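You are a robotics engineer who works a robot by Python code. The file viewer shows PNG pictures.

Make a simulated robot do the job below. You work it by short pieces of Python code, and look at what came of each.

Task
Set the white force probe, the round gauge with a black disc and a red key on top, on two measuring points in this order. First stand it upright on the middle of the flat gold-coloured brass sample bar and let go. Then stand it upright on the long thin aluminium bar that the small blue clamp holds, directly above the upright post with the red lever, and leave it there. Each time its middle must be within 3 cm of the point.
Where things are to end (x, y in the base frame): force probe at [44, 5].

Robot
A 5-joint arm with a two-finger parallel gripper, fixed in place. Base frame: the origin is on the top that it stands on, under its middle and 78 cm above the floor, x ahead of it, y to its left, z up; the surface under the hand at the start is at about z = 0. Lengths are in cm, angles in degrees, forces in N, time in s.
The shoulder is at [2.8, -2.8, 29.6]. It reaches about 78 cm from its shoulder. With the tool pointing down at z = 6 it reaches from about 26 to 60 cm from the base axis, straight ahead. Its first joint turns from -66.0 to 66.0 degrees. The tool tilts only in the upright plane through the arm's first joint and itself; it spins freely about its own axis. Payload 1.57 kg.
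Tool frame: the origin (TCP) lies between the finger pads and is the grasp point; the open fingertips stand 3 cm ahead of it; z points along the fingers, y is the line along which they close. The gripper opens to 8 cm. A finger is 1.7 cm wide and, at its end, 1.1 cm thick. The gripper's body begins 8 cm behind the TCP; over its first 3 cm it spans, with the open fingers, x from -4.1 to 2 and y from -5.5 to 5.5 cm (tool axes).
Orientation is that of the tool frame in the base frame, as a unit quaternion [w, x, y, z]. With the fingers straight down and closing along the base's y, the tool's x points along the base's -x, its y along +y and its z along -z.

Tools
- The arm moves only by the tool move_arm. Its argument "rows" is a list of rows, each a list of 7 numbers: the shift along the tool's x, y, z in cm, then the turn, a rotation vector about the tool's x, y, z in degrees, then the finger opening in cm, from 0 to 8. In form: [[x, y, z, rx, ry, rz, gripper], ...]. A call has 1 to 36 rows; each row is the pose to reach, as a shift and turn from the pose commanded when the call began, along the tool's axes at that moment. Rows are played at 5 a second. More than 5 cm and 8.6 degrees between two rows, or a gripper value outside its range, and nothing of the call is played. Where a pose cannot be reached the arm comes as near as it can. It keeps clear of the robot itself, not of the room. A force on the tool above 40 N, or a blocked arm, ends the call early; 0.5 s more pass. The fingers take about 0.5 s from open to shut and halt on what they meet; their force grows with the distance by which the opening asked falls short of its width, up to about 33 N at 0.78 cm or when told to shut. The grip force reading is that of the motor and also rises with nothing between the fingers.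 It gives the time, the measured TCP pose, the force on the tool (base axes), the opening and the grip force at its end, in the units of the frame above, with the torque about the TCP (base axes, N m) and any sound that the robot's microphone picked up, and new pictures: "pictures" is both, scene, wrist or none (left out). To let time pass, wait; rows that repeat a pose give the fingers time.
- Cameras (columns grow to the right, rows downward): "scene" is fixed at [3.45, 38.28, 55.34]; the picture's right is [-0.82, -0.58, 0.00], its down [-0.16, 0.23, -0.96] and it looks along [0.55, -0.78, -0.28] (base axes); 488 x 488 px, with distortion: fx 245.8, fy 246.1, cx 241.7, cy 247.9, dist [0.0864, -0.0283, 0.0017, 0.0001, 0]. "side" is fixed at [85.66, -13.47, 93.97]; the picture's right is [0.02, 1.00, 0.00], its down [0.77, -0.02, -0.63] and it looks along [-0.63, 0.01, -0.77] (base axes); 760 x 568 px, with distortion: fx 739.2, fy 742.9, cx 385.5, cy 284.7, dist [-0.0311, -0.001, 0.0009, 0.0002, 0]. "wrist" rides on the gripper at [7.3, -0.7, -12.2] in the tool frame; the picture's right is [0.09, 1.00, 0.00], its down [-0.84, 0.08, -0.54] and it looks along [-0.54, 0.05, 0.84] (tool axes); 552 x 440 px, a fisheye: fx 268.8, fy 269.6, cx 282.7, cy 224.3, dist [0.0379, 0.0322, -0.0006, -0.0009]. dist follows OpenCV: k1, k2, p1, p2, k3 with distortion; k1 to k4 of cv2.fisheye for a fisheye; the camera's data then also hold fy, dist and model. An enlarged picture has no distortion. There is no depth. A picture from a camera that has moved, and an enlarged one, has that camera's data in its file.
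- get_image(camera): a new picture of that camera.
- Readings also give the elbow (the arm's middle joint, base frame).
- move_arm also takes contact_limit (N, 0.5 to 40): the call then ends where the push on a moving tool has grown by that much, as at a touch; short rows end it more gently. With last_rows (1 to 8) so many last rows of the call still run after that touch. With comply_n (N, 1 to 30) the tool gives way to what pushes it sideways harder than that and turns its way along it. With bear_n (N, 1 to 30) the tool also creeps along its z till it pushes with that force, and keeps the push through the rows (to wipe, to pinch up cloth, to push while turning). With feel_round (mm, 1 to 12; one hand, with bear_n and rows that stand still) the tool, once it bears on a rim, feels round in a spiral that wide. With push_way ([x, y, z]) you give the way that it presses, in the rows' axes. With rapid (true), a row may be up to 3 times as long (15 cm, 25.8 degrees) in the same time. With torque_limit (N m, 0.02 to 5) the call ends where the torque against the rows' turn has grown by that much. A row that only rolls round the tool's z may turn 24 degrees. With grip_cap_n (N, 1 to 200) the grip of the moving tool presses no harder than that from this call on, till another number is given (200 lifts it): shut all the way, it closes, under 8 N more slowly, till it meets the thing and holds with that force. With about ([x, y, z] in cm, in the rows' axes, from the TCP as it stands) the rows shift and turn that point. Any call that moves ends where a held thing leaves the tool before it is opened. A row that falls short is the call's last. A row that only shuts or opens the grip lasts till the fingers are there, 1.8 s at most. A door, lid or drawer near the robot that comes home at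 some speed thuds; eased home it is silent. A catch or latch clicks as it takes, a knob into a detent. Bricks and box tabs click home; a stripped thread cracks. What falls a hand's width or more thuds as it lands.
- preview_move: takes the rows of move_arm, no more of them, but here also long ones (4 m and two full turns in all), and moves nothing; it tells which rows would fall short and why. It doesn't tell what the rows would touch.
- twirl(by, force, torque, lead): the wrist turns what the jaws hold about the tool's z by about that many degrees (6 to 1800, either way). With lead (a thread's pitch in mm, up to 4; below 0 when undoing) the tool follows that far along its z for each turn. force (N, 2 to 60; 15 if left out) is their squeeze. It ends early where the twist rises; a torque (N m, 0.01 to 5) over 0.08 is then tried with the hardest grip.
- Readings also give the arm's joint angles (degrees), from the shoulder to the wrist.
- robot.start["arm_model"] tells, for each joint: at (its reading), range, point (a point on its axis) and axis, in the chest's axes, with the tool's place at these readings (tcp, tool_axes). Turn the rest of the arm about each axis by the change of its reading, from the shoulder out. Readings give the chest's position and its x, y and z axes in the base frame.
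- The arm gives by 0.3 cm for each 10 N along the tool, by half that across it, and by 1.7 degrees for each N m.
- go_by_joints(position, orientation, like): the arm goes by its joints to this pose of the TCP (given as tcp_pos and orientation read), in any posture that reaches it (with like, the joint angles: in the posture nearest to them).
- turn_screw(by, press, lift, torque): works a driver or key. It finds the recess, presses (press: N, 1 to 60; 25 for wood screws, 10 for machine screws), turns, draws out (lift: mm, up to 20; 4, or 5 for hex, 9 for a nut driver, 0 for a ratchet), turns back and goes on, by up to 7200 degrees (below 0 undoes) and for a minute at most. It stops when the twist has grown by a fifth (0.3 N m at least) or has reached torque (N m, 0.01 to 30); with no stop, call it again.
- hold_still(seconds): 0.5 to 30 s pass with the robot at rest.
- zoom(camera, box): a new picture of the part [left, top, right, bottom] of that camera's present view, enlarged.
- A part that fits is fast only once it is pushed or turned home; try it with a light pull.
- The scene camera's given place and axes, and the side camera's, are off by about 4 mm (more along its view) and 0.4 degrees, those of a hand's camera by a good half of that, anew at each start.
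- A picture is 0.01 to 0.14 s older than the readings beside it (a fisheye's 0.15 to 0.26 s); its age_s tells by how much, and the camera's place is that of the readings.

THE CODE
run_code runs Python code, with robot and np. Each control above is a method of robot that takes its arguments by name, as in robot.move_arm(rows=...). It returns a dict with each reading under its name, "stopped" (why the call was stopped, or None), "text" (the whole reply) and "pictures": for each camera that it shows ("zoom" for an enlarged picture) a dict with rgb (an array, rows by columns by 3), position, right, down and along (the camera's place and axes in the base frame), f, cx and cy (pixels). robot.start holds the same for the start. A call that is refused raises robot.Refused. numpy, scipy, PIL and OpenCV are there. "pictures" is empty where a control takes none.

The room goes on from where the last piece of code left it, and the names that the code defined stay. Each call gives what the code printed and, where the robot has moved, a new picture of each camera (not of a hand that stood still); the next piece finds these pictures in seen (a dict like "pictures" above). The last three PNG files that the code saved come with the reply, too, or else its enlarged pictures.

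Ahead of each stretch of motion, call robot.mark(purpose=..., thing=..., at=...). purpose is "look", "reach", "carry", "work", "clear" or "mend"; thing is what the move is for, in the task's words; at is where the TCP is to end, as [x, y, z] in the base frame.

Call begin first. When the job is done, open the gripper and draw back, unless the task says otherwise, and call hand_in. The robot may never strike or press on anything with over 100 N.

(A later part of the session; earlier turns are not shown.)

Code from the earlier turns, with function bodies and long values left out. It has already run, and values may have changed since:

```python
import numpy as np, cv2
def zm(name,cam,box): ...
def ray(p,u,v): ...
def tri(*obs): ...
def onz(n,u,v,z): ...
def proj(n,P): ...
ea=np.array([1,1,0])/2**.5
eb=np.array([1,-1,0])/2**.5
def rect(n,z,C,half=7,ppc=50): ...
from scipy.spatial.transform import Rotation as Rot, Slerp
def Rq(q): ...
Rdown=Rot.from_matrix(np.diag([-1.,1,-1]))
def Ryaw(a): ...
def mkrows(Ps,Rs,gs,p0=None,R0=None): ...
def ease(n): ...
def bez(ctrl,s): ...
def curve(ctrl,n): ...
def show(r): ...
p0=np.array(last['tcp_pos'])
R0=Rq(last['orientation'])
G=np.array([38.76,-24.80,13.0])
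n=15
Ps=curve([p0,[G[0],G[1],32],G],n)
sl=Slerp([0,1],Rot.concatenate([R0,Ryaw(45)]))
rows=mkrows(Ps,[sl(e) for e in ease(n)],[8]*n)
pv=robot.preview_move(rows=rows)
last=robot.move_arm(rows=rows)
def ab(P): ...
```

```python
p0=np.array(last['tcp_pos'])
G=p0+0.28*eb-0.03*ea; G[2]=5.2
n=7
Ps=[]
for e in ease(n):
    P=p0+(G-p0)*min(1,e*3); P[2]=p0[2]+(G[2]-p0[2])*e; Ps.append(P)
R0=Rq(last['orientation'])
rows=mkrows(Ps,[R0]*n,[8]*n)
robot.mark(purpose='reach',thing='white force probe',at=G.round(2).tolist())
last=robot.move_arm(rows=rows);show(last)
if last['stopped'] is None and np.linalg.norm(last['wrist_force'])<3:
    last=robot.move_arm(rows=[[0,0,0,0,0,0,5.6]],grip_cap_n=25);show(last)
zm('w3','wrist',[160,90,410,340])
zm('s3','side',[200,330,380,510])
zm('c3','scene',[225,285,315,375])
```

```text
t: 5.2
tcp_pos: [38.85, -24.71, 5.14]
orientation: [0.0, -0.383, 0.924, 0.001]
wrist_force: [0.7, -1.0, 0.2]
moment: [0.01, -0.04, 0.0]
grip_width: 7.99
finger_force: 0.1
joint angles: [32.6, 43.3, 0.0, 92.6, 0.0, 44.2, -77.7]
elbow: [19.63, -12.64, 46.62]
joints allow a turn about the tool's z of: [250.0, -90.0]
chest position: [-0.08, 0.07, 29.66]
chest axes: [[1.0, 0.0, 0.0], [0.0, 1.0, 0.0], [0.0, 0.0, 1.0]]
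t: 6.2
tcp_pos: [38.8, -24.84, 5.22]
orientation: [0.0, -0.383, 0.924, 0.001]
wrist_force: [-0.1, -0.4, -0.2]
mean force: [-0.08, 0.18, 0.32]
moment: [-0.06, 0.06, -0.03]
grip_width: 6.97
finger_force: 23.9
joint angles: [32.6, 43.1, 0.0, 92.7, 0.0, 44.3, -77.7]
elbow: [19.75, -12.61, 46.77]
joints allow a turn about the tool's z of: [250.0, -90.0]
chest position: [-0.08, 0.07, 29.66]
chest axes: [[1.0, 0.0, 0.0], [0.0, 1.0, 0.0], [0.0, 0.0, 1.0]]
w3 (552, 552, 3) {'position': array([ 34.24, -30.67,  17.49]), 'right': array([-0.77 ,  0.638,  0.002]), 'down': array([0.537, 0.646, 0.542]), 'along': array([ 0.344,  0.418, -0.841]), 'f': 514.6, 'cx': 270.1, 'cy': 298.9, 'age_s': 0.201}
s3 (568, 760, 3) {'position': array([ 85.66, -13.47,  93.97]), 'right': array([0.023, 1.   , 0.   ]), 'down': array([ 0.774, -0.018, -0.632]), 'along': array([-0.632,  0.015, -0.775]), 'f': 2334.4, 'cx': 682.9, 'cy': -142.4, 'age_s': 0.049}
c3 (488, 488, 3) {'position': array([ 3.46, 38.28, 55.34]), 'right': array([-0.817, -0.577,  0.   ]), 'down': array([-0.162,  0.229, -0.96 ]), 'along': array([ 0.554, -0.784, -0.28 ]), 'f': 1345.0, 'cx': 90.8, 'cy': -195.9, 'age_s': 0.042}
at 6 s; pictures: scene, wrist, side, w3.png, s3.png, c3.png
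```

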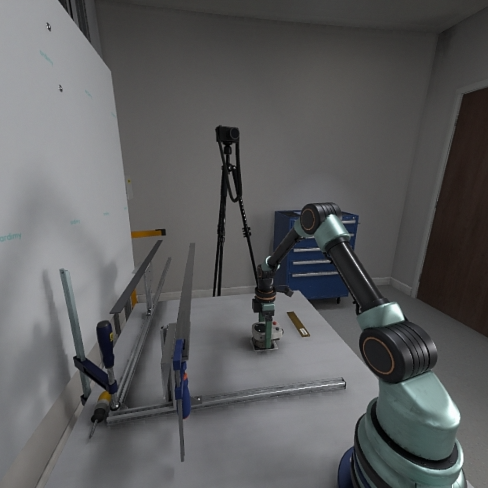

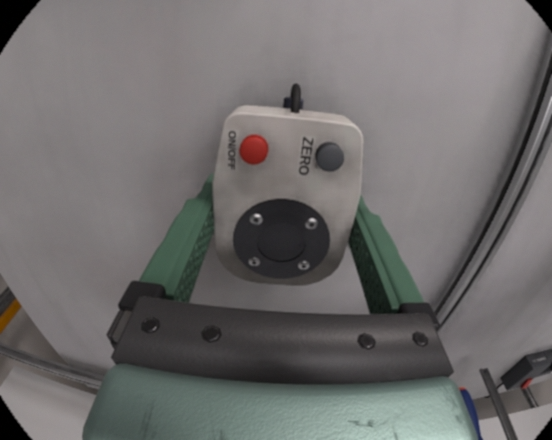

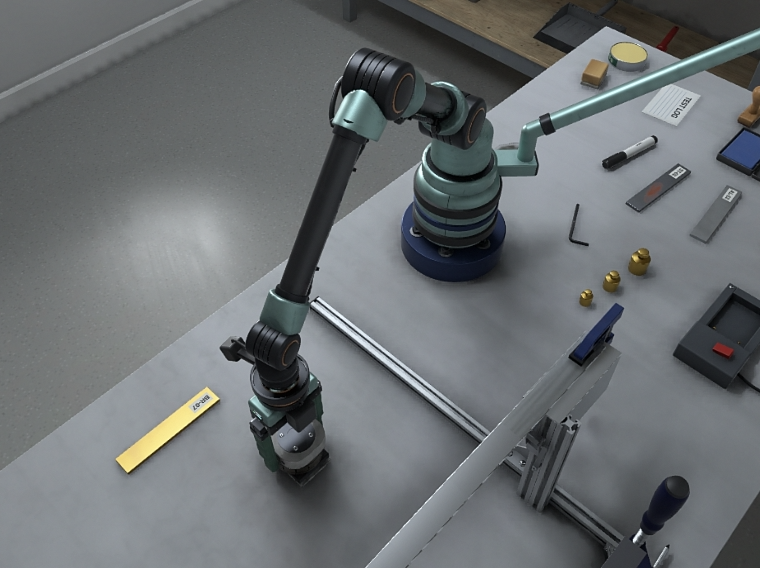

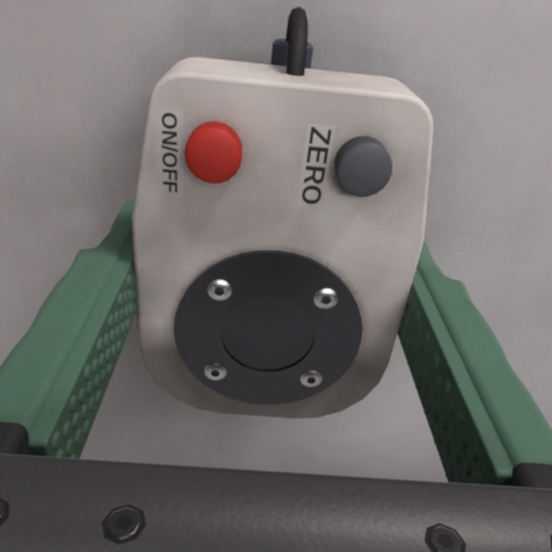

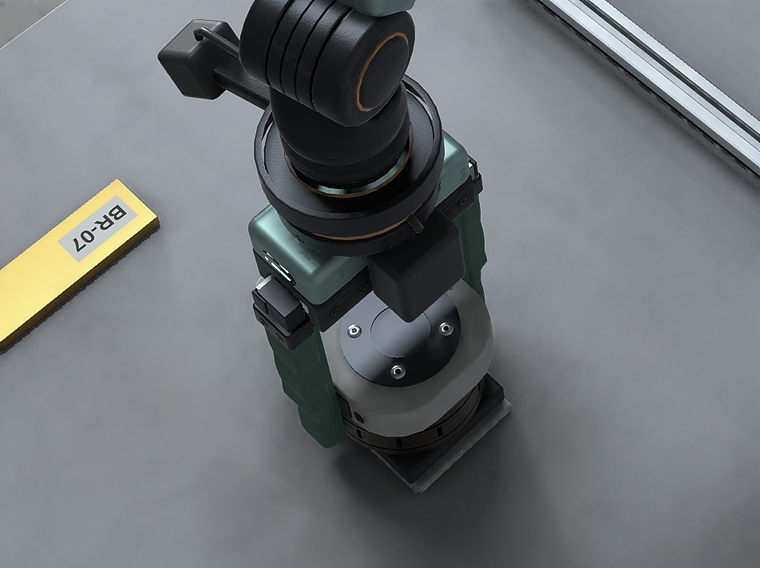

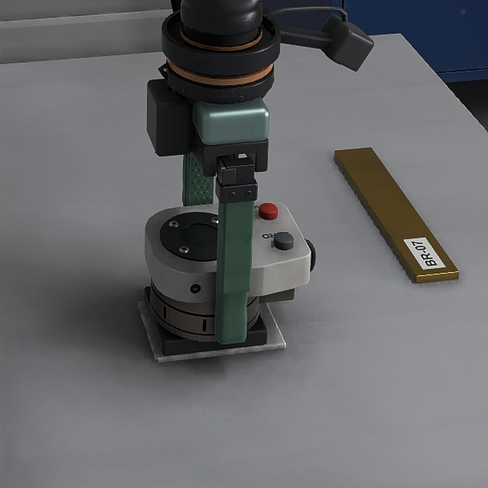

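```python
p0=np.array([38.82,-24.78,5.18]);R0=Rq(last['orientation'])
G=np.array([34.62,-43.03,7.0])
n=13
Ps=curve([p0,p0+[0,0,8],G+[0,0,7],G],n)
rows=mkrows(Ps,[R0]*n,[5.6]*n,p0=p0)
pv=robot.preview_move(rows=rows);print(pv['text'])
robot.mark(purpose='carry',thing='white force probe to the middle of the brass sample bar',at=[34.62,-43.03,5.7])
last=robot.move_arm(rows=rows);show(last)
zm('w4','wrist',[130,50,440,330])
zm('s4','side',[80,330,260,510])
zm('c4','scene',[260,280,340,360])
```

```text
every row is in reach
t: 9.1
tcp_pos: [34.76, -43.02, 7.15]
orientation: [0.0, -0.383, 0.924, 0.001]
wrist_force: [0.0, 0.4, -4.3]
moment: [0.04, 0.02, 0.0]
grip_width: 6.97
finger_force: 24.4
joint angles: [51.2, 59.5, 0.0, 58.3, 0.0, 62.3, -96.2]
elbow: [17.31, -21.45, 40.32]
joints allow a turn about the tool's z of: [260.0, -70.0]
chest position: [-0.08, 0.07, 29.66]
chest axes: [[1.0, 0.0, 0.0], [0.0, 1.0, 0.0], [0.0, 0.0, 1.0]]
w4 (552, 552, 3) {'position': array([ 30.23, -48.63,  19.31]), 'right': array([-0.769,  0.639,  0.002]), 'down': array([0.538, 0.646, 0.542]), 'along': array([ 0.345,  0.417, -0.841]), 'f': 377.7, 'cx': 270.7, 'cy': 344.8, 'age_s': 0.22}
s4 (568, 760, 3) {'position': array([ 85.66, -13.47,  93.97]), 'right': array([0.023, 1.   , 0.   ]), 'down': array([ 0.774, -0.018, -0.632]), 'along': array([-0.632,  0.015, -0.775]), 'f': 2324.8, 'cx': 1061.7, 'cy': -141.8, 'age_s': 0.035}
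c4 (488, 488, 3) {'position': array([ 3.46, 38.28, 55.34]), 'right': array([-0.817, -0.577,  0.   ]), 'down': array([-0.162,  0.229, -0.96 ]), 'along': array([ 0.554, -0.784, -0.28 ]), 'f': 1519.1, 'cx': -111.0, 'cy': -193.0, 'age_s': 0.028}
at 9 s; pictures: scene, wrist, side, w4.png, s4.png, c4.png
```

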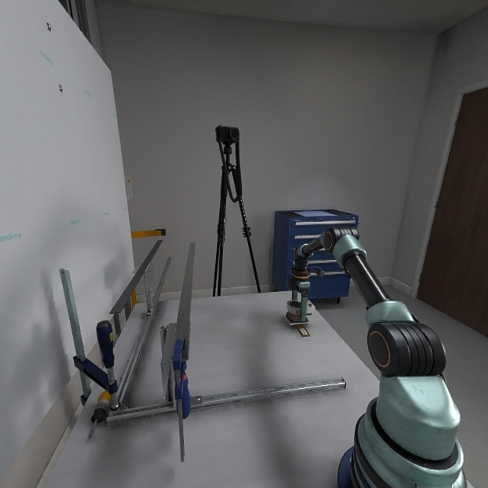

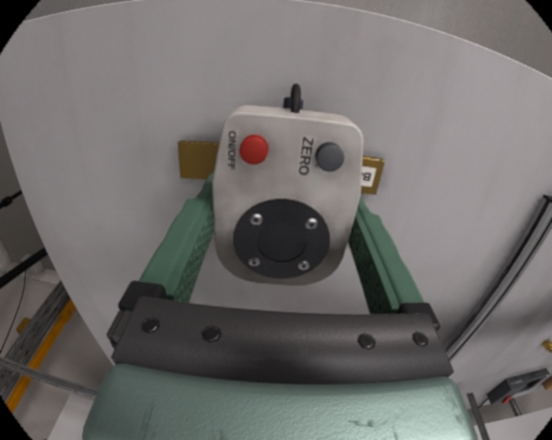

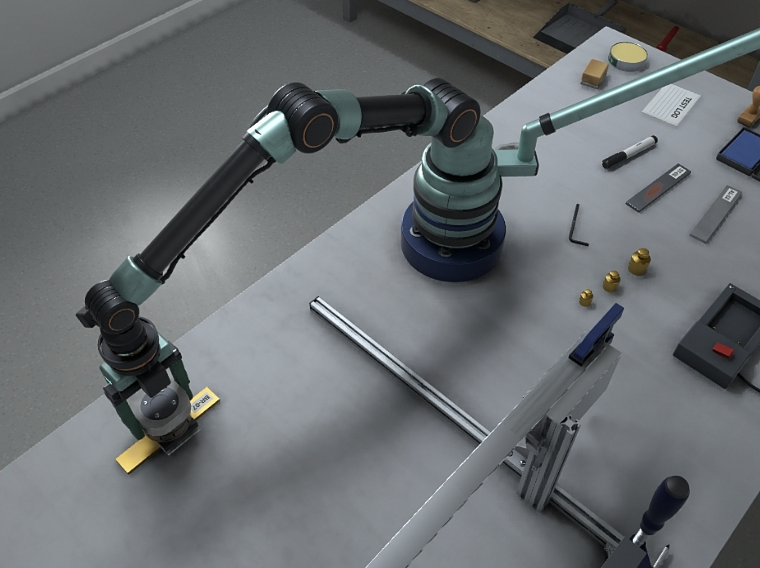

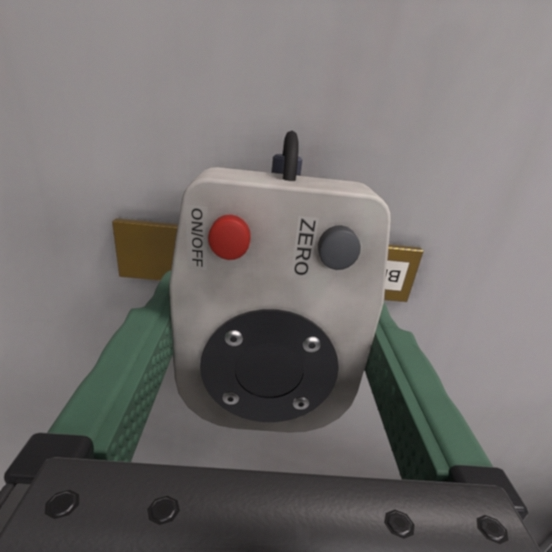

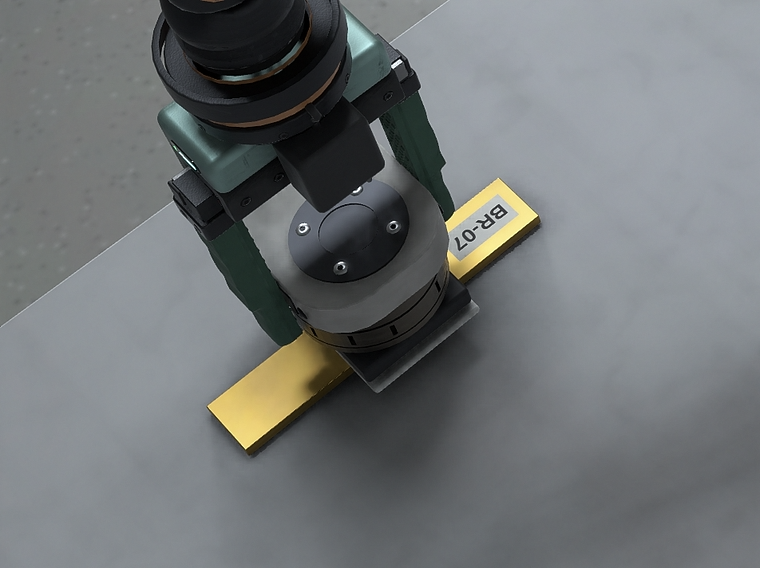

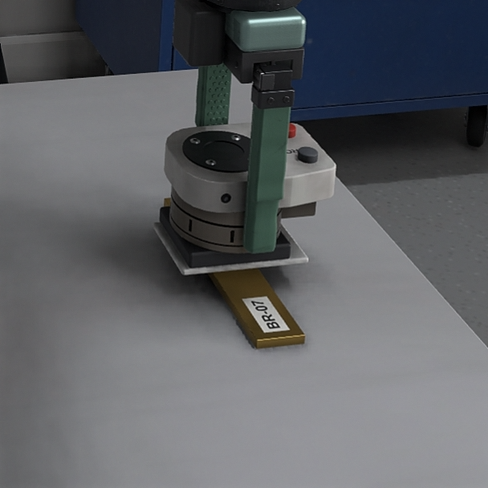

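```python
print('tcp',ab(np.array(last['tcp_pos'])))
print('brass w',[ab(onz('w4',u,v,.5)) for u,v in ((113,221),(119,277),(423,250),(407,301))])
print('brass c',[ab(onz('c4',u,v,.5)) for u,v in ((257,340),(304,336))])
print('foot c',[ab(onz('c4',u,v,2.25)) for u,v in ((183,270),(307,258))])
print('brass s',[ab(onz('s4',u,v,.5)) for u,v in ((498,178),(539,217),(246,450),(207,406))])
print('foot s',[ab(onz('s4',u,v,2.25)) for u,v in ((480,306),(378,391))])
print(ab(tri(('s4',480,306),('c4',183,270))[0]))
```

```text
tcp [-5.84 55.    7.15]
brass w [array([-7.42, 62.95,  0.5 ]), array([-4.48, 63.02,  0.5 ]), array([-7.38, 47.4 ,  0.5 ]), array([-4.48, 47.39,  0.5 ])]
brass c [array([-4.65, 47.18,  0.5 ]), array([-7.53, 47.07,  0.5 ])]
foot c [array([-1.87, 52.2 ,  2.25]), array([-9.88, 52.13,  2.25])]
brass s [array([-7.37, 46.99,  0.5 ]), array([-4.33, 46.98,  0.5 ]), array([-4.33, 62.85,  0.5 ]), array([-7.3 , 62.85,  0.5 ])]
foot s [array([-1.61, 52.01,  2.25]), array([-1.5 , 57.53,  2.25])]
[-1.7  52.01  2.32]
at 9 s; pictures: none, as the robot has not moved
```

```python
rows=[[0.15*min(1,(i+1)/2),0,z,0,0,0,5.6] for i,z in enumerate([0.4,0.8,1.05,1.2,1.32,1.44,1.56,1.68,1.8])]
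last=robot.move_arm(rows=rows,contact_limit=3.5);show(last)
zm('c5','scene',[260,280,340,360])
```

```text
t: 11.0
tcp_pos: [34.53, -43.07, 5.97]
orientation: [0.0, -0.383, 0.924, 0.001]
wrist_force: [0.1, 1.1, -3.0]
moment: [0.02, 0.01, 0.03]
grip_width: 6.97
finger_force: 24.1
joint angles: [51.3, 61.0, 0.0, 58.1, 0.0, 61.0, -96.4]
elbow: [17.28, -21.55, 39.88]
joints allow a turn about the tool's z of: [260.0, -70.0]
chest position: [-0.08, 0.07, 29.66]
chest axes: [[1.0, 0.0, 0.0], [0.0, 1.0, 0.0], [0.0, 0.0, 1.0]]
stopped in row 7: the force on the tool changed by as much as was asked; the commanded pose now lies on the row's line, as far along as the tool got
c5 (488, 488, 3) {'position': array([ 3.46, 38.28, 55.34]), 'right': array([-0.817, -0.577,  0.   ]), 'down': array([-0.162,  0.229, -0.96 ]), 'along': array([ 0.554, -0.784, -0.28 ]), 'f': 1519.1, 'cx': -111.0, 'cy': -193.0, 'age_s': 0.032}
at 11 s; pictures: scene, wrist, side, c5.png
```

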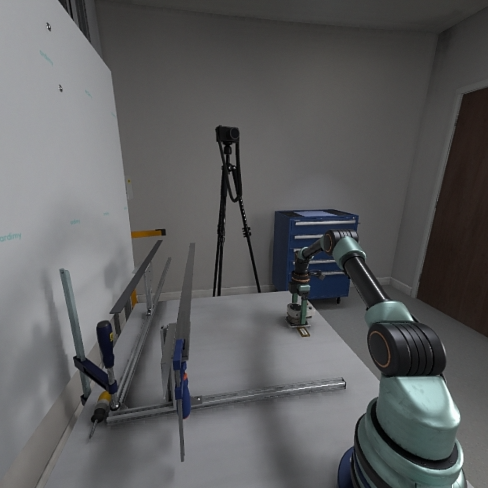

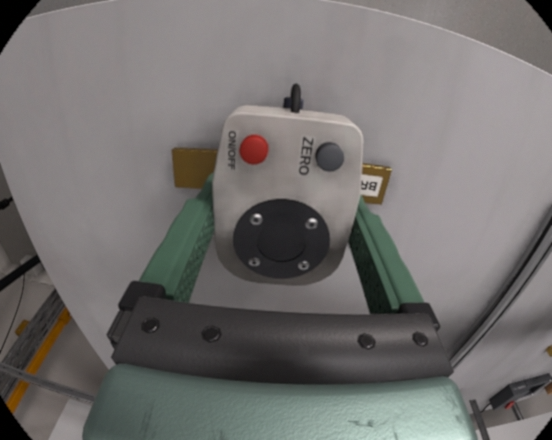

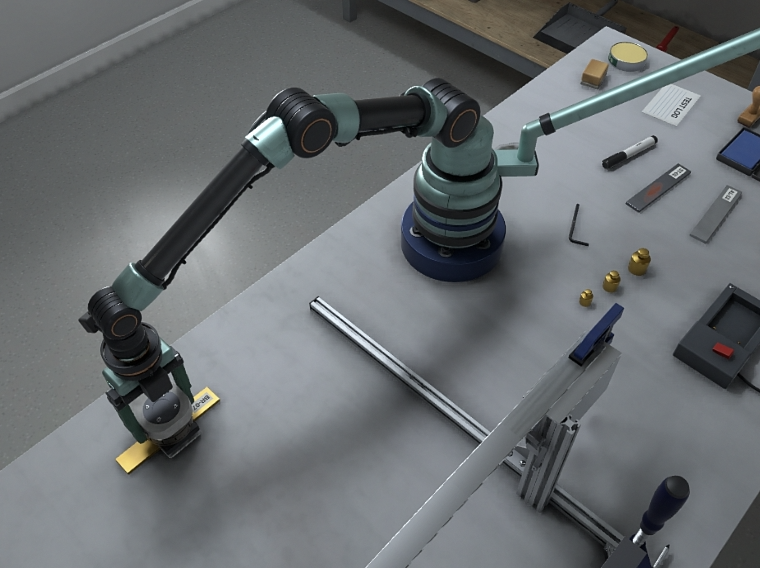

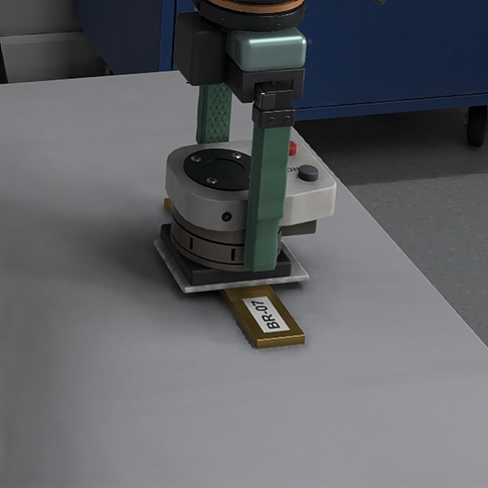

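```python
robot.mark(purpose='clear',thing='white force probe on the brass sample bar',at=[34.53,-43.07,5.9])
last=robot.move_arm(rows=[[0,0,0.07,0,0,0,5.6],[0,0,0.07,0,0,0,7.2],[0,0,0.07,0,0,0,8],[0,0,0.07,0,0,0,8]]);show(last)
last=robot.hold_still(seconds=2);show(last)
zm('w6','wrist',[130,50,440,330])
zm('s6','side',[80,330,260,510])
zm('c6','scene',[260,280,340,360])
```

```text
t: 11.8
tcp_pos: [34.43, -43.06, 5.84]
orientation: [0.0, -0.383, 0.924, 0.001]
wrist_force: [-0.1, -0.8, 0.5]
mean force: [-0.13, 0.43, -0.13]
moment: [-0.01, -0.03, 0.01]
grip_width: 7.99
finger_force: 0.2
joint angles: [51.3, 61.2, 0.0, 58.0, 0.0, 60.9, -96.4]
elbow: [17.1, -21.71, 39.65]
joints allow a turn about the tool's z of: [260.0, -70.0]
chest position: [-0.08, 0.07, 29.66]
chest axes: [[1.0, 0.0, 0.0], [0.0, 1.0, 0.0], [0.0, 0.0, 1.0]]
t: 13.8
tcp_pos: [34.44, -43.06, 5.85]
orientation: [0.0, -0.383, 0.924, 0.001]
wrist_force: [-0.2, 0.1, 0.2]
mean force: [-0.09, 0.21, 0.14]
moment: [0.01, 0.02, -0.02]
grip_width: 7.99
finger_force: 0.0
joint angles: [51.3, 61.2, 0.0, 58.0, 0.0, 61.0, -96.4]
elbow: [17.1, -21.71, 39.65]
chest position: [-0.08, 0.07, 29.66]
chest axes: [[1.0, 0.0, 0.0], [0.0, 1.0, 0.0], [0.0, 0.0, 1.0]]
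w6 (552, 552, 3) {'position': array([ 29.99, -48.9 ,  18.  ]), 'right': array([-0.771,  0.636,  0.002]), 'down': array([0.535, 0.647, 0.543]), 'along': array([ 0.344,  0.42 , -0.84 ]), 'f': 377.7, 'cx': 270.7, 'cy': 344.8, 'age_s': 0.231}
s6 (568, 760, 3) {'position': array([ 85.66, -13.47,  93.97]), 'right': array([0.023, 1.   , 0.   ]), 'down': array([ 0.774, -0.018, -0.632]), 'along': array([-0.632,  0.015, -0.775]), 'f': 2324.8, 'cx': 1061.7, 'cy': -141.8, 'age_s': 0.045}
c6 (488, 488, 3) {'position': array([ 3.46, 38.28, 55.34]), 'right': array([-0.817, -0.577,  0.   ]), 'down': array([-0.162,  0.229, -0.96 ]), 'along': array([ 0.554, -0.784, -0.28 ]), 'f': 1519.1, 'cx': -111.0, 'cy': -193.0, 'age_s': 0.038}
at 14 s; pictures: scene, wrist, side, w6.png, s6.png, c6.png
```

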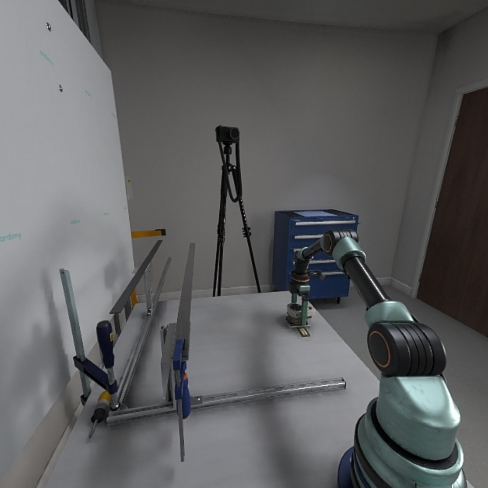

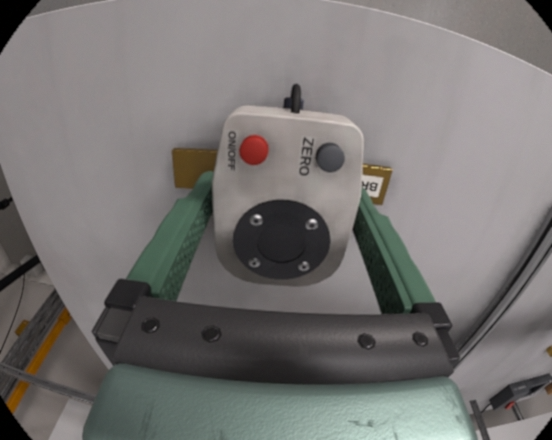

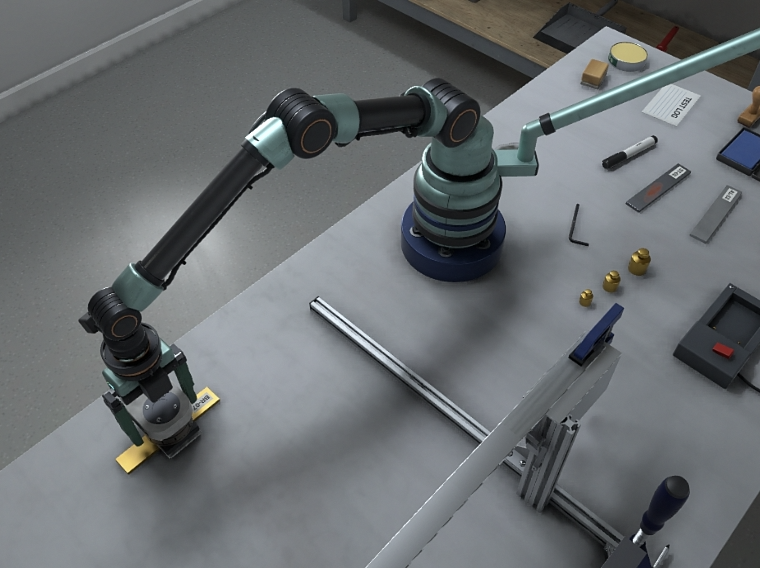

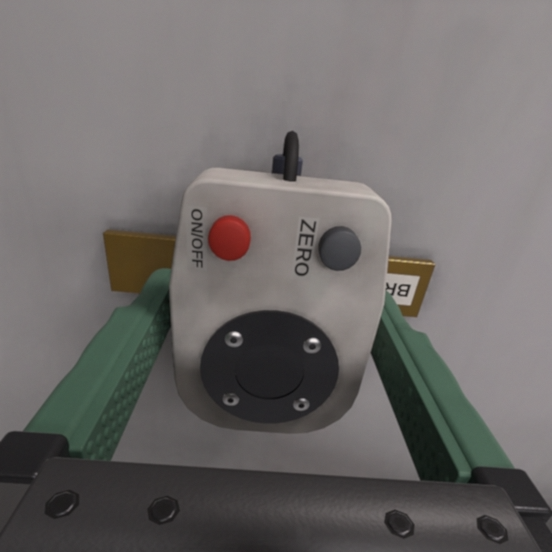

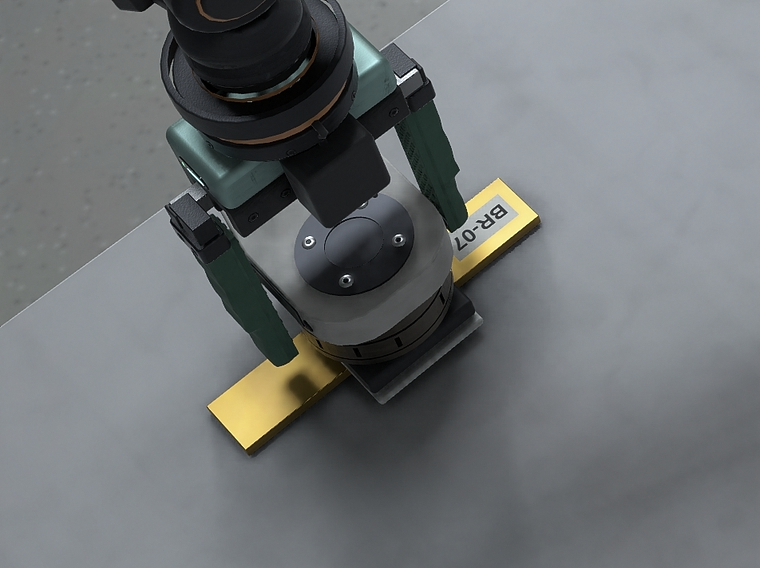

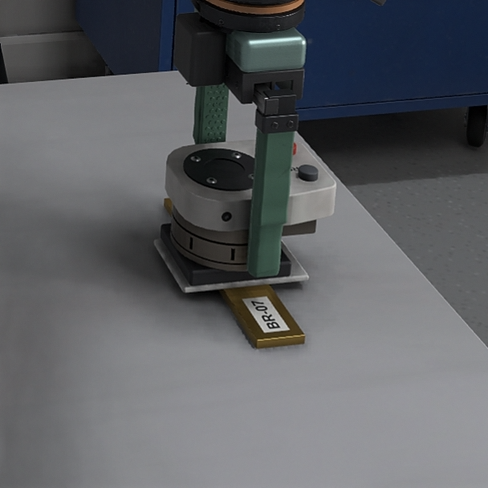

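```python
p0=np.array([34.48,-43.08,5.83]);R0=Rq(last['orientation'])
G=np.array([43.85,4.85,29.8])
n=26
Ps=curve([p0,p0+[0,0,18],[36,-22,36],G+[0,0,10],G],n)
for P in Ps: print(ab(P))
rows=mkrows(Ps,[R0]*n,[5.6]*n,p0=p0)
print(max(np.linalg.norm(np.diff(np.array(Ps),axis=0),axis=1)))
pv=robot.preview_move(rows=rows);print(pv['text'])
ok=all(P[2]>29.7 for P in Ps if P@ea>22) and 'every row' in pv['text']
if ok:
    robot.mark(purpose='reach',thing='white force probe',at=p0.tolist())
    last=robot.move_arm(rows=[[0,0,0,0,0,0,5.6]],grip_cap_n=25);show(last)
    if 6.6<last['grip_width']<7.2 and last['finger_force']>18:
        robot.mark(purpose='carry',thing='white force probe to the aluminium bar above the post with the red lever',at=[43.85,4.85,27.55])
        last=robot.move_arm(rows=rows);show(last)
        zm('w7','wrist',[90,40,480,330])
        zm('s7','side',[450,280,650,480])
        zm('c7','scene',[140,275,230,365])
```

```text
[-6.08 54.84  6.07]
[-6.06 54.83  6.78]
[-6.   54.77  7.96]
[-5.81 54.62  9.56]
[-5.44 54.31 11.55]
[-4.79 53.78 13.84]
[-3.8  52.98 16.33]
[-2.43 51.9  18.91]
[-0.66 50.55 21.46]
[ 1.46 48.96 23.9 ]
[ 3.9  47.18 26.17]
[ 6.59 45.26 28.23]
[ 9.46 43.25 30.04]
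[12.47 41.21 31.59]
[15.53 39.17 32.86]
[18.58 37.18 33.84]
[21.57 35.27 34.52]
[24.43 33.49 34.9 ]
[27.08 31.87 34.96]
[29.47 30.44 34.68]
[31.5  29.25 34.04]
[33.04 28.36 33.04]
[33.97 27.84 31.84]
[34.35 27.63 30.74]
[34.43 27.58 30.04]
[34.44 27.58 29.8 ]
3.948895139890481
every row is in reach
t: 14.6
tcp_pos: [34.44, -43.07, 5.85]
orientation: [0.0, -0.383, 0.924, 0.001]
wrist_force: [0.3, -0.2, 1.3]
mean force: [0.23, 0.01, -0.12]
moment: [0.01, 0.01, -0.03]
grip_width: 7.0
finger_force: 23.9
joint angles: [51.3, 61.2, 0.0, 57.9, 0.0, 61.0, -96.4]
elbow: [17.1, -21.71, 39.65]
joints allow a turn about the tool's z of: [260.0, -70.0]
chest position: [-0.08, 0.07, 29.66]
chest axes: [[1.0, 0.0, 0.0], [0.0, 1.0, 0.0], [0.0, 0.0, 1.0]]
t: 20.3
tcp_pos: [43.99, 4.57, 29.71]
orientation: [0.001, -0.383, 0.924, 0.0]
wrist_force: [-0.8, 0.7, -3.1]
moment: [-0.01, 0.0, -0.04]
grip_width: 7.0
finger_force: 23.8
joint angles: [-6.2, 17.4, 0.0, 81.3, 0.0, 81.3, -38.8]
elbow: [13.98, 1.69, 53.33]
joints allow a turn about the tool's z of: [210.0, -130.0]
chest position: [-0.08, 0.07, 29.66]
chest axes: [[1.0, 0.0, 0.0], [0.0, 1.0, 0.0], [0.0, 0.0, 1.0]]
w7 (552, 552, 3) {'position': array([39.38, -1.06, 41.88]), 'right': array([-0.77 ,  0.638,  0.001]), 'down': array([0.537, 0.646, 0.542]), 'along': array([ 0.346,  0.418, -0.84 ]), 'f': 275.8, 'cx': 271.3, 'cy': 339.2, 'age_s': 0.216}
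s7 (568, 760, 3) {'position': array([ 85.66, -13.47,  93.97]), 'right': array([0.023, 1.   , 0.   ]), 'down': array([ 0.774, -0.018, -0.632]), 'along': array([-0.632,  0.015, -0.775]), 'f': 2099.8, 'cx': -89.4, 'cy': 13.5, 'age_s': 0.03}
c7 (488, 488, 3) {'position': array([ 3.46, 38.28, 55.34]), 'right': array([-0.817, -0.577,  0.   ]), 'down': array([-0.162,  0.229, -0.96 ]), 'along': array([ 0.554, -0.784, -0.28 ]), 'f': 1352.1, 'cx': 551.0, 'cy': -144.5, 'age_s': 0.056}
at 20 s; pictures: scene, wrist, side, w7.png, s7.png, c7.png
```

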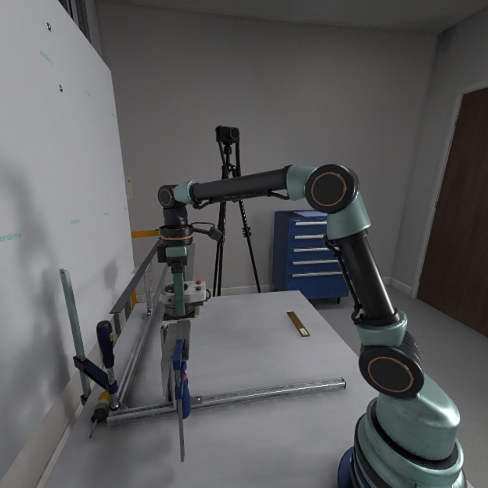

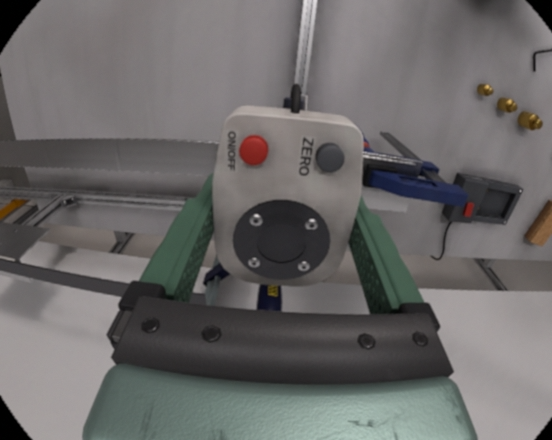

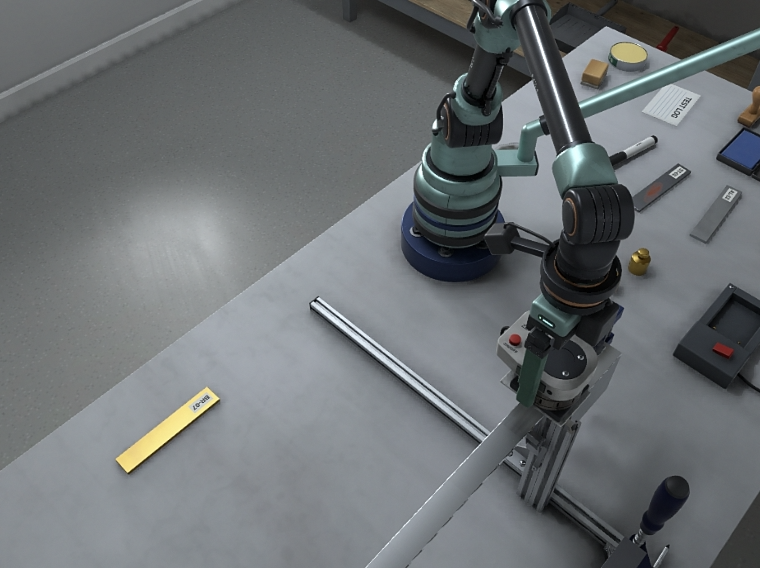

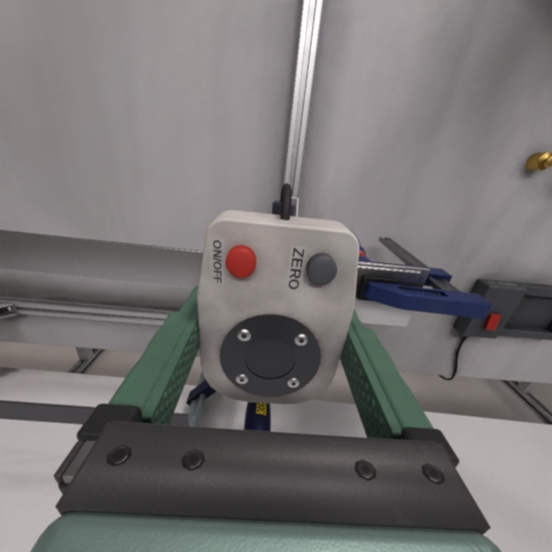

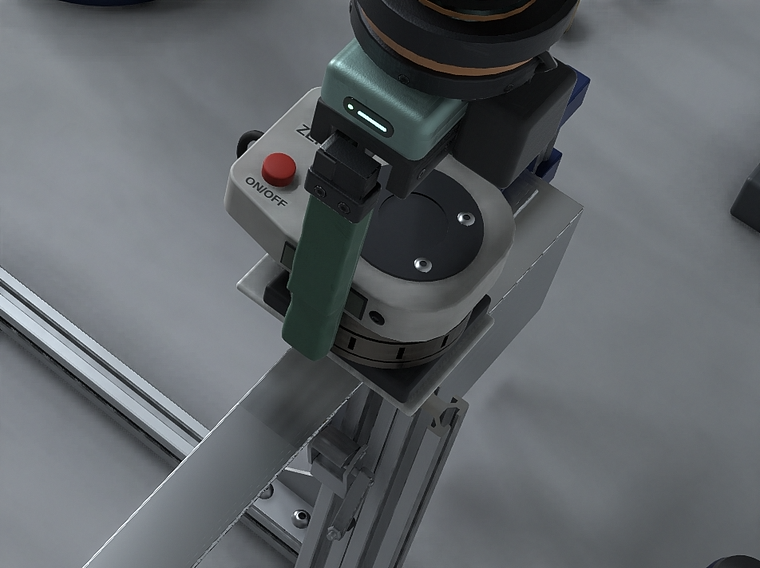

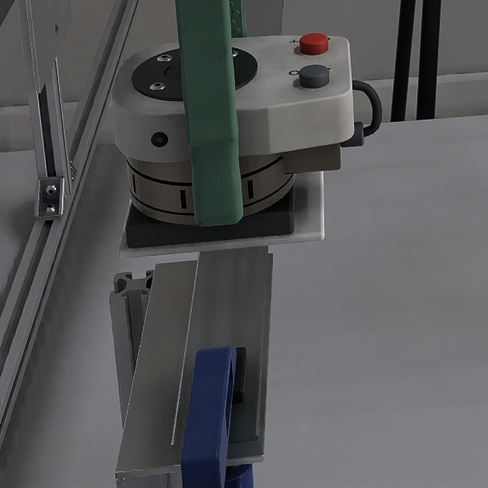

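```python
print('tcp',ab(np.array(last['tcp_pos'])))
zf=24.75
print('foot c',[ab(onz('c7',u,v,zf)) for u,v in ((119,251),(324,234))])
print('bar c',[ab(onz('c7',u,v,22.25)) for u,v in ((198,256),(267,250),(172,443),(257,435))])
print('foot s',[ab(onz('s7',u,v,zf)) for u,v in ((237,285),(411,412),(494,318))])
print('bar s',[ab(onz('s7',u,v,22.25)) for u,v in ((288,351),(360,384),(84,567),(190,567))])
print('foot tri',ab(tri(('s7',494,318),('c7',119,251))[0]))
print('bar w',[ab(onz('w7',u,v,22.25)) for u,v in ((20,233),(190,251),(20,268),(190,285),(420,272))])
print('rail w',[ab(onz('w7',u,v,2)) for u,v in ((312,5),(294,180))])
print('clamp pad',ab(np.array([38.52,8.73,22.56])),'post2',ab(np.array([46.79,7.6,21.7])), 'goal',ab(np.array([44,5,22.])))
print('post foot',[ab(onz('s_rig2',u,v,0)) for u,v in ((604,318),(684,378))])
```

```text
tcp [34.34 27.87 29.71]
foot c [array([38.58, 25.48, 24.75]), array([30.42, 25.36, 24.75])]
bar c [array([35.9 , 28.6 , 22.25]), array([32.97, 28.57, 22.25]), array([35.89, 16.81, 22.25]), array([32.97, 16.72, 22.25])]
foot s [array([30.43, 30.3 , 24.75]), array([38.45, 30.19, 24.75]), array([38.41, 24.71, 24.75])]
bar s [array([32.98, 29.87, 22.25]), array([35.88, 29.12, 22.25]), array([33.07, 42.15, 22.25]), array([35.85, 39.5 , 22.25])]
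foot tri [38.48 24.93 25.09]
bar w [array([32.75, 45.16, 22.25]), array([32.89, 33.77, 22.25]), array([35.27, 46.13, 22.25]), array([35.45, 33.93, 22.25]), array([32.87, 17.1 , 22.25])]
rail w [array([14.11, 25.83,  2.  ]), array([28.8 , 25.55,  2.  ])]
clamp pad [33.41 21.06 22.56] post2 [38.46 27.71 21.7 ] goal [34.65 27.58 22.  ]
post foot [array([35.59, 28.55,  0.  ]), array([39.33, 28.35,  0.  ])]
at 20 s; pictures: none, as the robot has not moved
```

```python
rows=[[0,0,z,0,0,0,5.6] for z in [0.45,0.9,1.35,1.7,1.95,2.1,2.22,2.34,2.46,2.58,2.7,2.82,2.94]]
last=robot.move_arm(rows=rows,contact_limit=3.5);show(last)
zm('s8','side',[480,320,630,470])
zm('c8','scene',[145,280,220,355])
```

```text
t: 22.9
tcp_pos: [44.02, 4.61, 27.39]
orientation: [0.001, -0.383, 0.924, 0.0]
wrist_force: [0.0, -0.4, -2.7]
moment: [0.02, 0.02, -0.01]
grip_width: 7.0
finger_force: 24.7
joint angles: [-6.2, 18.0, 0.0, 85.0, 0.0, 77.0, -38.9]
elbow: [14.25, 1.19, 53.35]
joints allow a turn about the tool's z of: [210.0, -130.0]
chest position: [-0.08, 0.07, 29.66]
chest axes: [[1.0, 0.0, 0.0], [0.0, 1.0, 0.0], [0.0, 0.0, 1.0]]
stopped in row 11: the force on the tool changed by as much as was asked; the commanded pose now lies on the row's line, as far along as the tool got
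s8 (568, 760, 3) {'position': array([ 85.66, -13.47,  93.97]), 'right': array([0.023, 1.   , 0.   ]), 'down': array([ 0.774, -0.018, -0.632]), 'along': array([-0.632,  0.015, -0.775]), 'f': 2799.4, 'cx': -264.3, 'cy': -133.0, 'age_s': 0.04}
c8 (488, 488, 3) {'position': array([ 3.46, 38.28, 55.34]), 'right': array([-0.817, -0.577,  0.   ]), 'down': array([-0.162,  0.229, -0.96 ]), 'along': array([ 0.554, -0.784, -0.28 ]), 'f': 1621.6, 'cx': 628.9, 'cy': -206.8, 'age_s': 0.033}
at 23 s; pictures: scene, wrist, side, s8.png, c8.png
```

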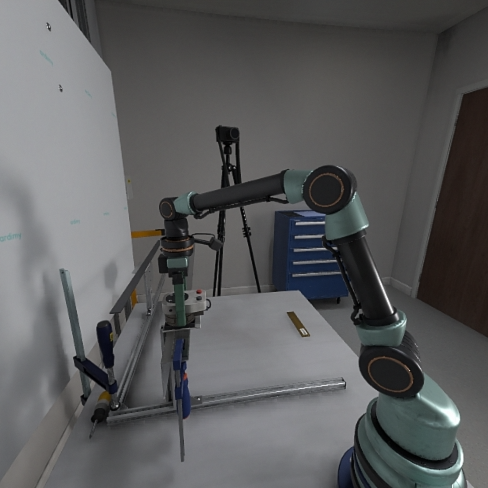

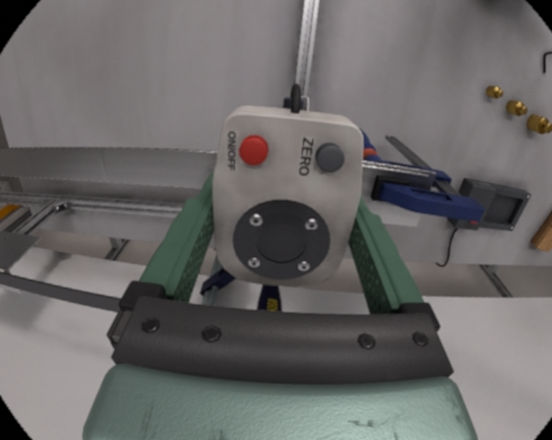

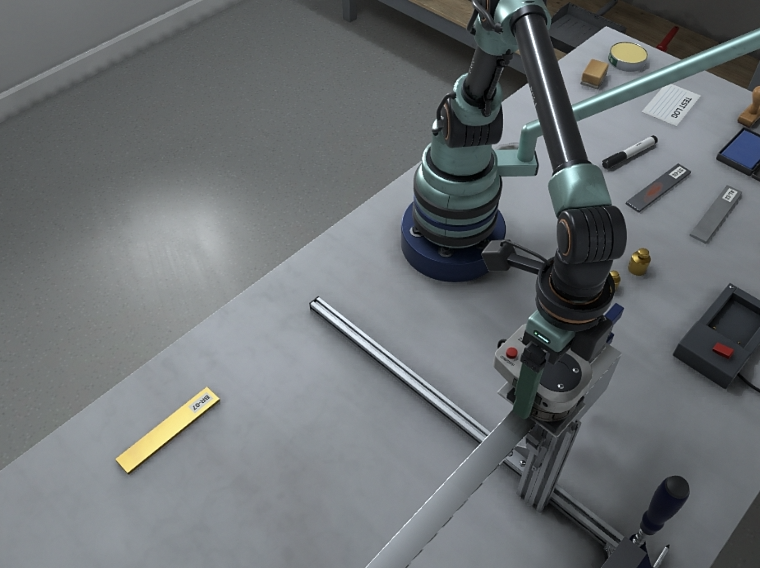

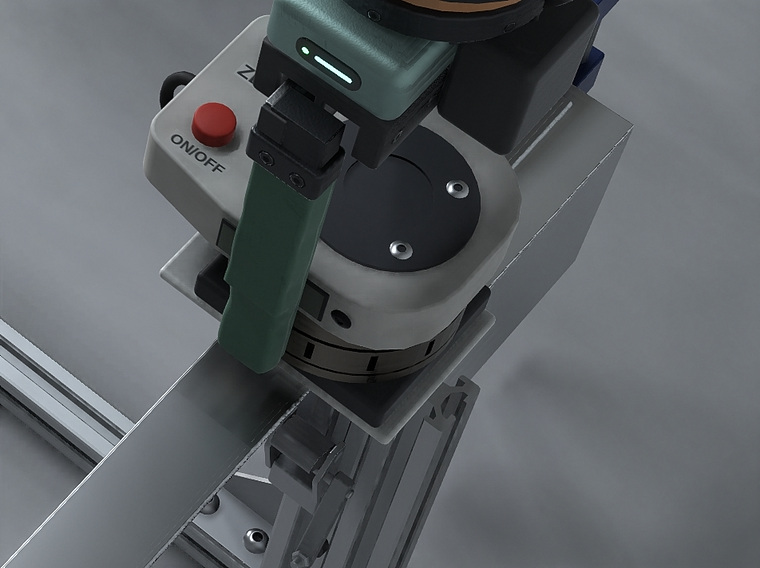

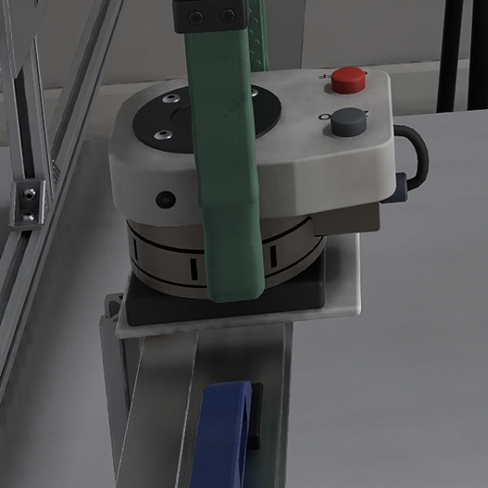

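```python
robot.mark(purpose='clear',thing='white force probe on the aluminium bar',at=[44.0,4.6,41.0])
last=robot.move_arm(rows=[[0,0,0.07,0,0,0,5.6],[0,0,0.07,0,0,0,7.2],[0,0,0.07,0,0,0,8],[0,0,0.07,0,0,0,8]],pictures='wrist');show(last)
def redc(im):
    im=im.astype(int)[110:200,220:290];m=(im[...,0]>110)&(im[...,0]>2*im[...,1]);return np.argwhere(m).mean(0)
d=redc(last['pictures']['wrist']['rgb'])-redc(seen['wrist']['rgb']);print('key shift px',d)
rows=[[0,0,-13.5*e,0,0,0,8] for e in ease(9)]
pv=robot.preview_move(rows=rows);print(pv['text'])
if np.linalg.norm(d)<3 and last['grip_width']>7.9 and 'every row' in pv['text']:
    last=robot.move_arm(rows=rows);show(last)
zm('w9','wrist',[170,40,400,240])
zm('s9','side',[480,320,630,470])
zm('c9','scene',[145,280,220,355])
```

```text
t: 23.8
tcp_pos: [43.94, 4.79, 27.3]
orientation: [0.001, -0.383, 0.924, 0.0]
wrist_force: [-0.2, 1.3, -0.3]
mean force: [0.01, -0.01, 0.35]
moment: [0.0, -0.02, -0.03]
grip_width: 7.98
finger_force: 0.1
joint angles: [-6.2, 18.1, 0.0, 85.2, 0.0, 76.8, -38.9]
elbow: [14.25, 1.19, 53.35]
joints allow a turn about the tool's z of: [210.0, -130.0]
chest position: [-0.08, 0.07, 29.66]
chest axes: [[1.0, 0.0, 0.0], [0.0, 1.0, 0.0], [0.0, 0.0, 1.0]]
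key shift px [ 1.144 -0.158]
every row is in reach
t: 26.1
tcp_pos: [43.94, 4.73, 40.66]
orientation: [0.001, -0.383, 0.924, 0.0]
wrist_force: [-0.3, 0.9, 0.3]
moment: [0.0, 0.01, 0.0]
grip_width: 7.98
finger_force: 0.0
joint angles: [-6.2, 20.7, 0.0, 55.9, 0.0, 103.4, -38.9]
elbow: [15.2, 1.77, 52.98]
joints allow a turn about the tool's z of: [210.0, -130.0]
chest position: [-0.08, 0.07, 29.66]
chest axes: [[1.0, 0.0, 0.0], [0.0, 1.0, 0.0], [0.0, 0.0, 1.0]]
w9 (552, 552, 3) {'position': array([39.21, -0.95, 53.01]), 'right': array([-0.77 ,  0.638,  0.001]), 'down': array([0.537, 0.647, 0.542]), 'along': array([ 0.345,  0.418, -0.841]), 'f': 526.4, 'cx': 269.6, 'cy': 480.5, 'age_s': 0.22}
s9 (568, 760, 3) {'position': array([ 85.66, -13.47,  93.97]), 'right': array([0.023, 1.   , 0.   ]), 'down': array([ 0.774, -0.018, -0.632]), 'along': array([-0.632,  0.015, -0.775]), 'f': 2799.4, 'cx': -264.3, 'cy': -133.0, 'age_s': 0.035}
c9 (488, 488, 3) {'position': array([ 3.46, 38.28, 55.34]), 'right': array([-0.817, -0.577,  0.   ]), 'down': array([-0.162,  0.229, -0.96 ]), 'along': array([ 0.554, -0.784, -0.28 ]), 'f': 1621.6, 'cx': 628.9, 'cy': -206.8, 'age_s': 0.028}
at 26 s; pictures: scene, wrist, side, w9.png, s9.png, c9.png
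```

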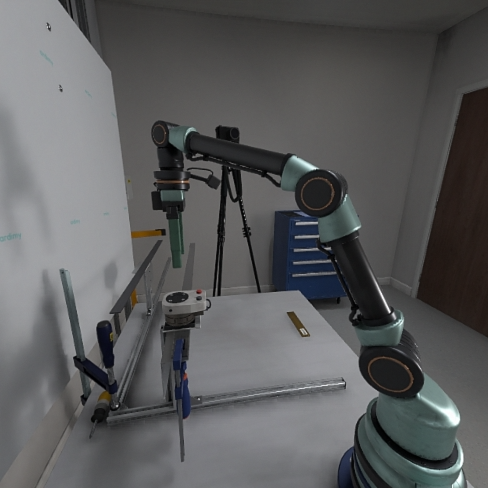

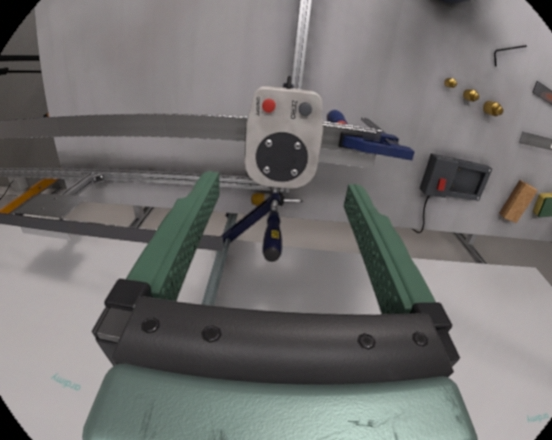

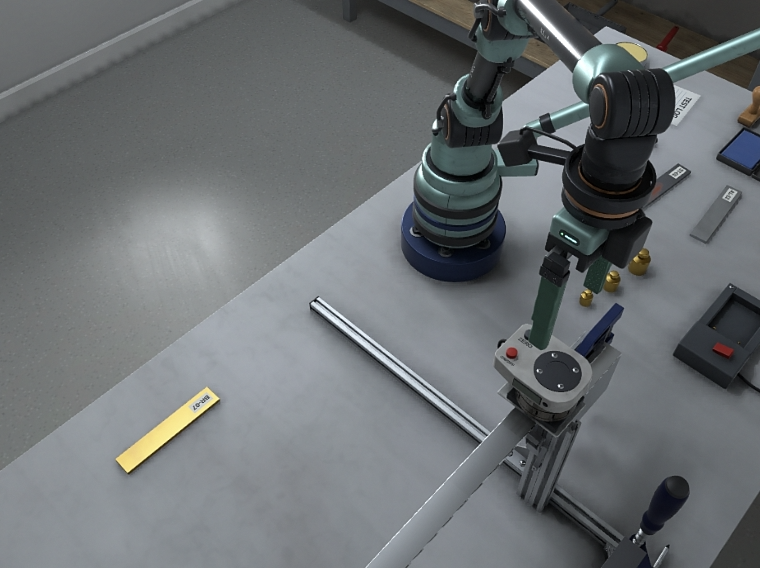

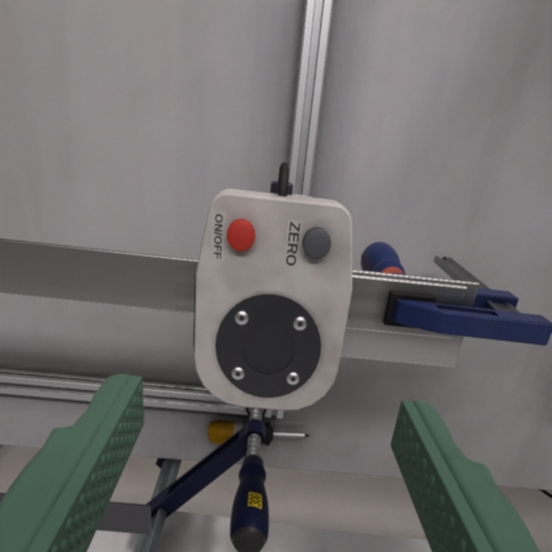

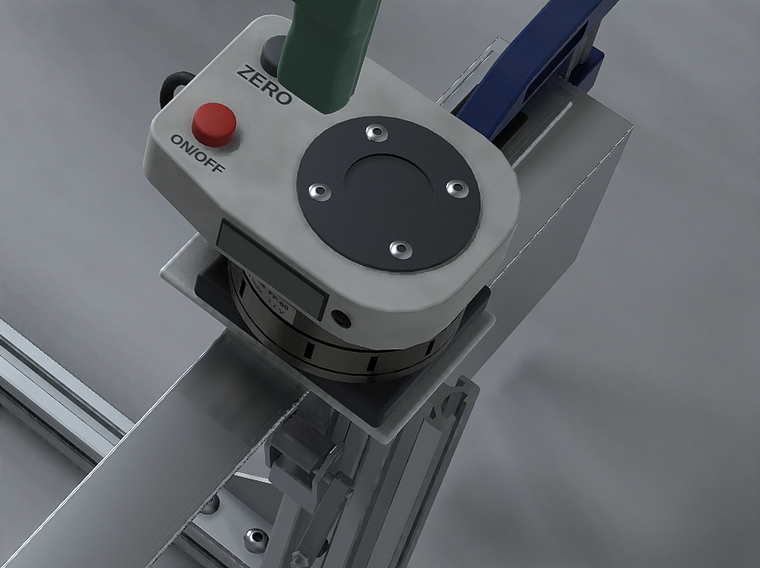

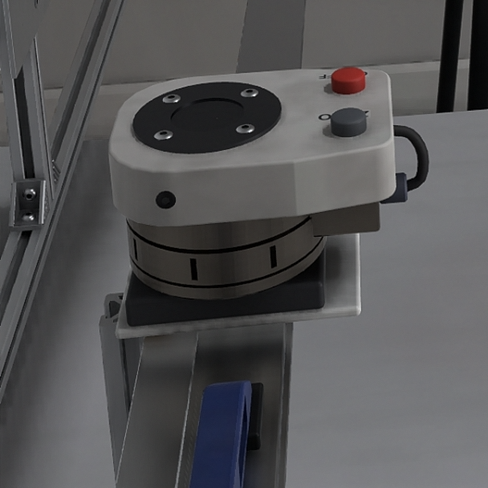

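```python
S=[tri(('s9',376,132),('c9',245,129),('w9',300,323)),tri(('s9',457,188),('c9',164,135),('w9',292,378)),tri(('s9',401,249),('c9',171,99),('w9',238,373)),tri(('s9',320,191),('c9',249,93),('w9',241,317))]
for s in S: print(s)
c=np.mean([s[0] for s in S],0);print('disc',c,'foot middle',c-0.8*ea)
```

```text
(array([42.59,  5.33, 29.04]), [0.01, 0.06, 0.06])
(array([44.49,  7.2 , 29.04]), [0.04, 0.05, 0.08])
(array([46.36,  5.35, 29.04]), [0.02, 0.07, 0.09])
(array([44.48,  3.45, 29.04]), [0.03, 0.06, 0.08])
disc [44.48   5.333 29.04 ] foot middle [43.914  4.767 29.04 ]
at 26 s; pictures: none, as the robot has not moved
```

Request:
hand_in()

```text
Handed in.
```

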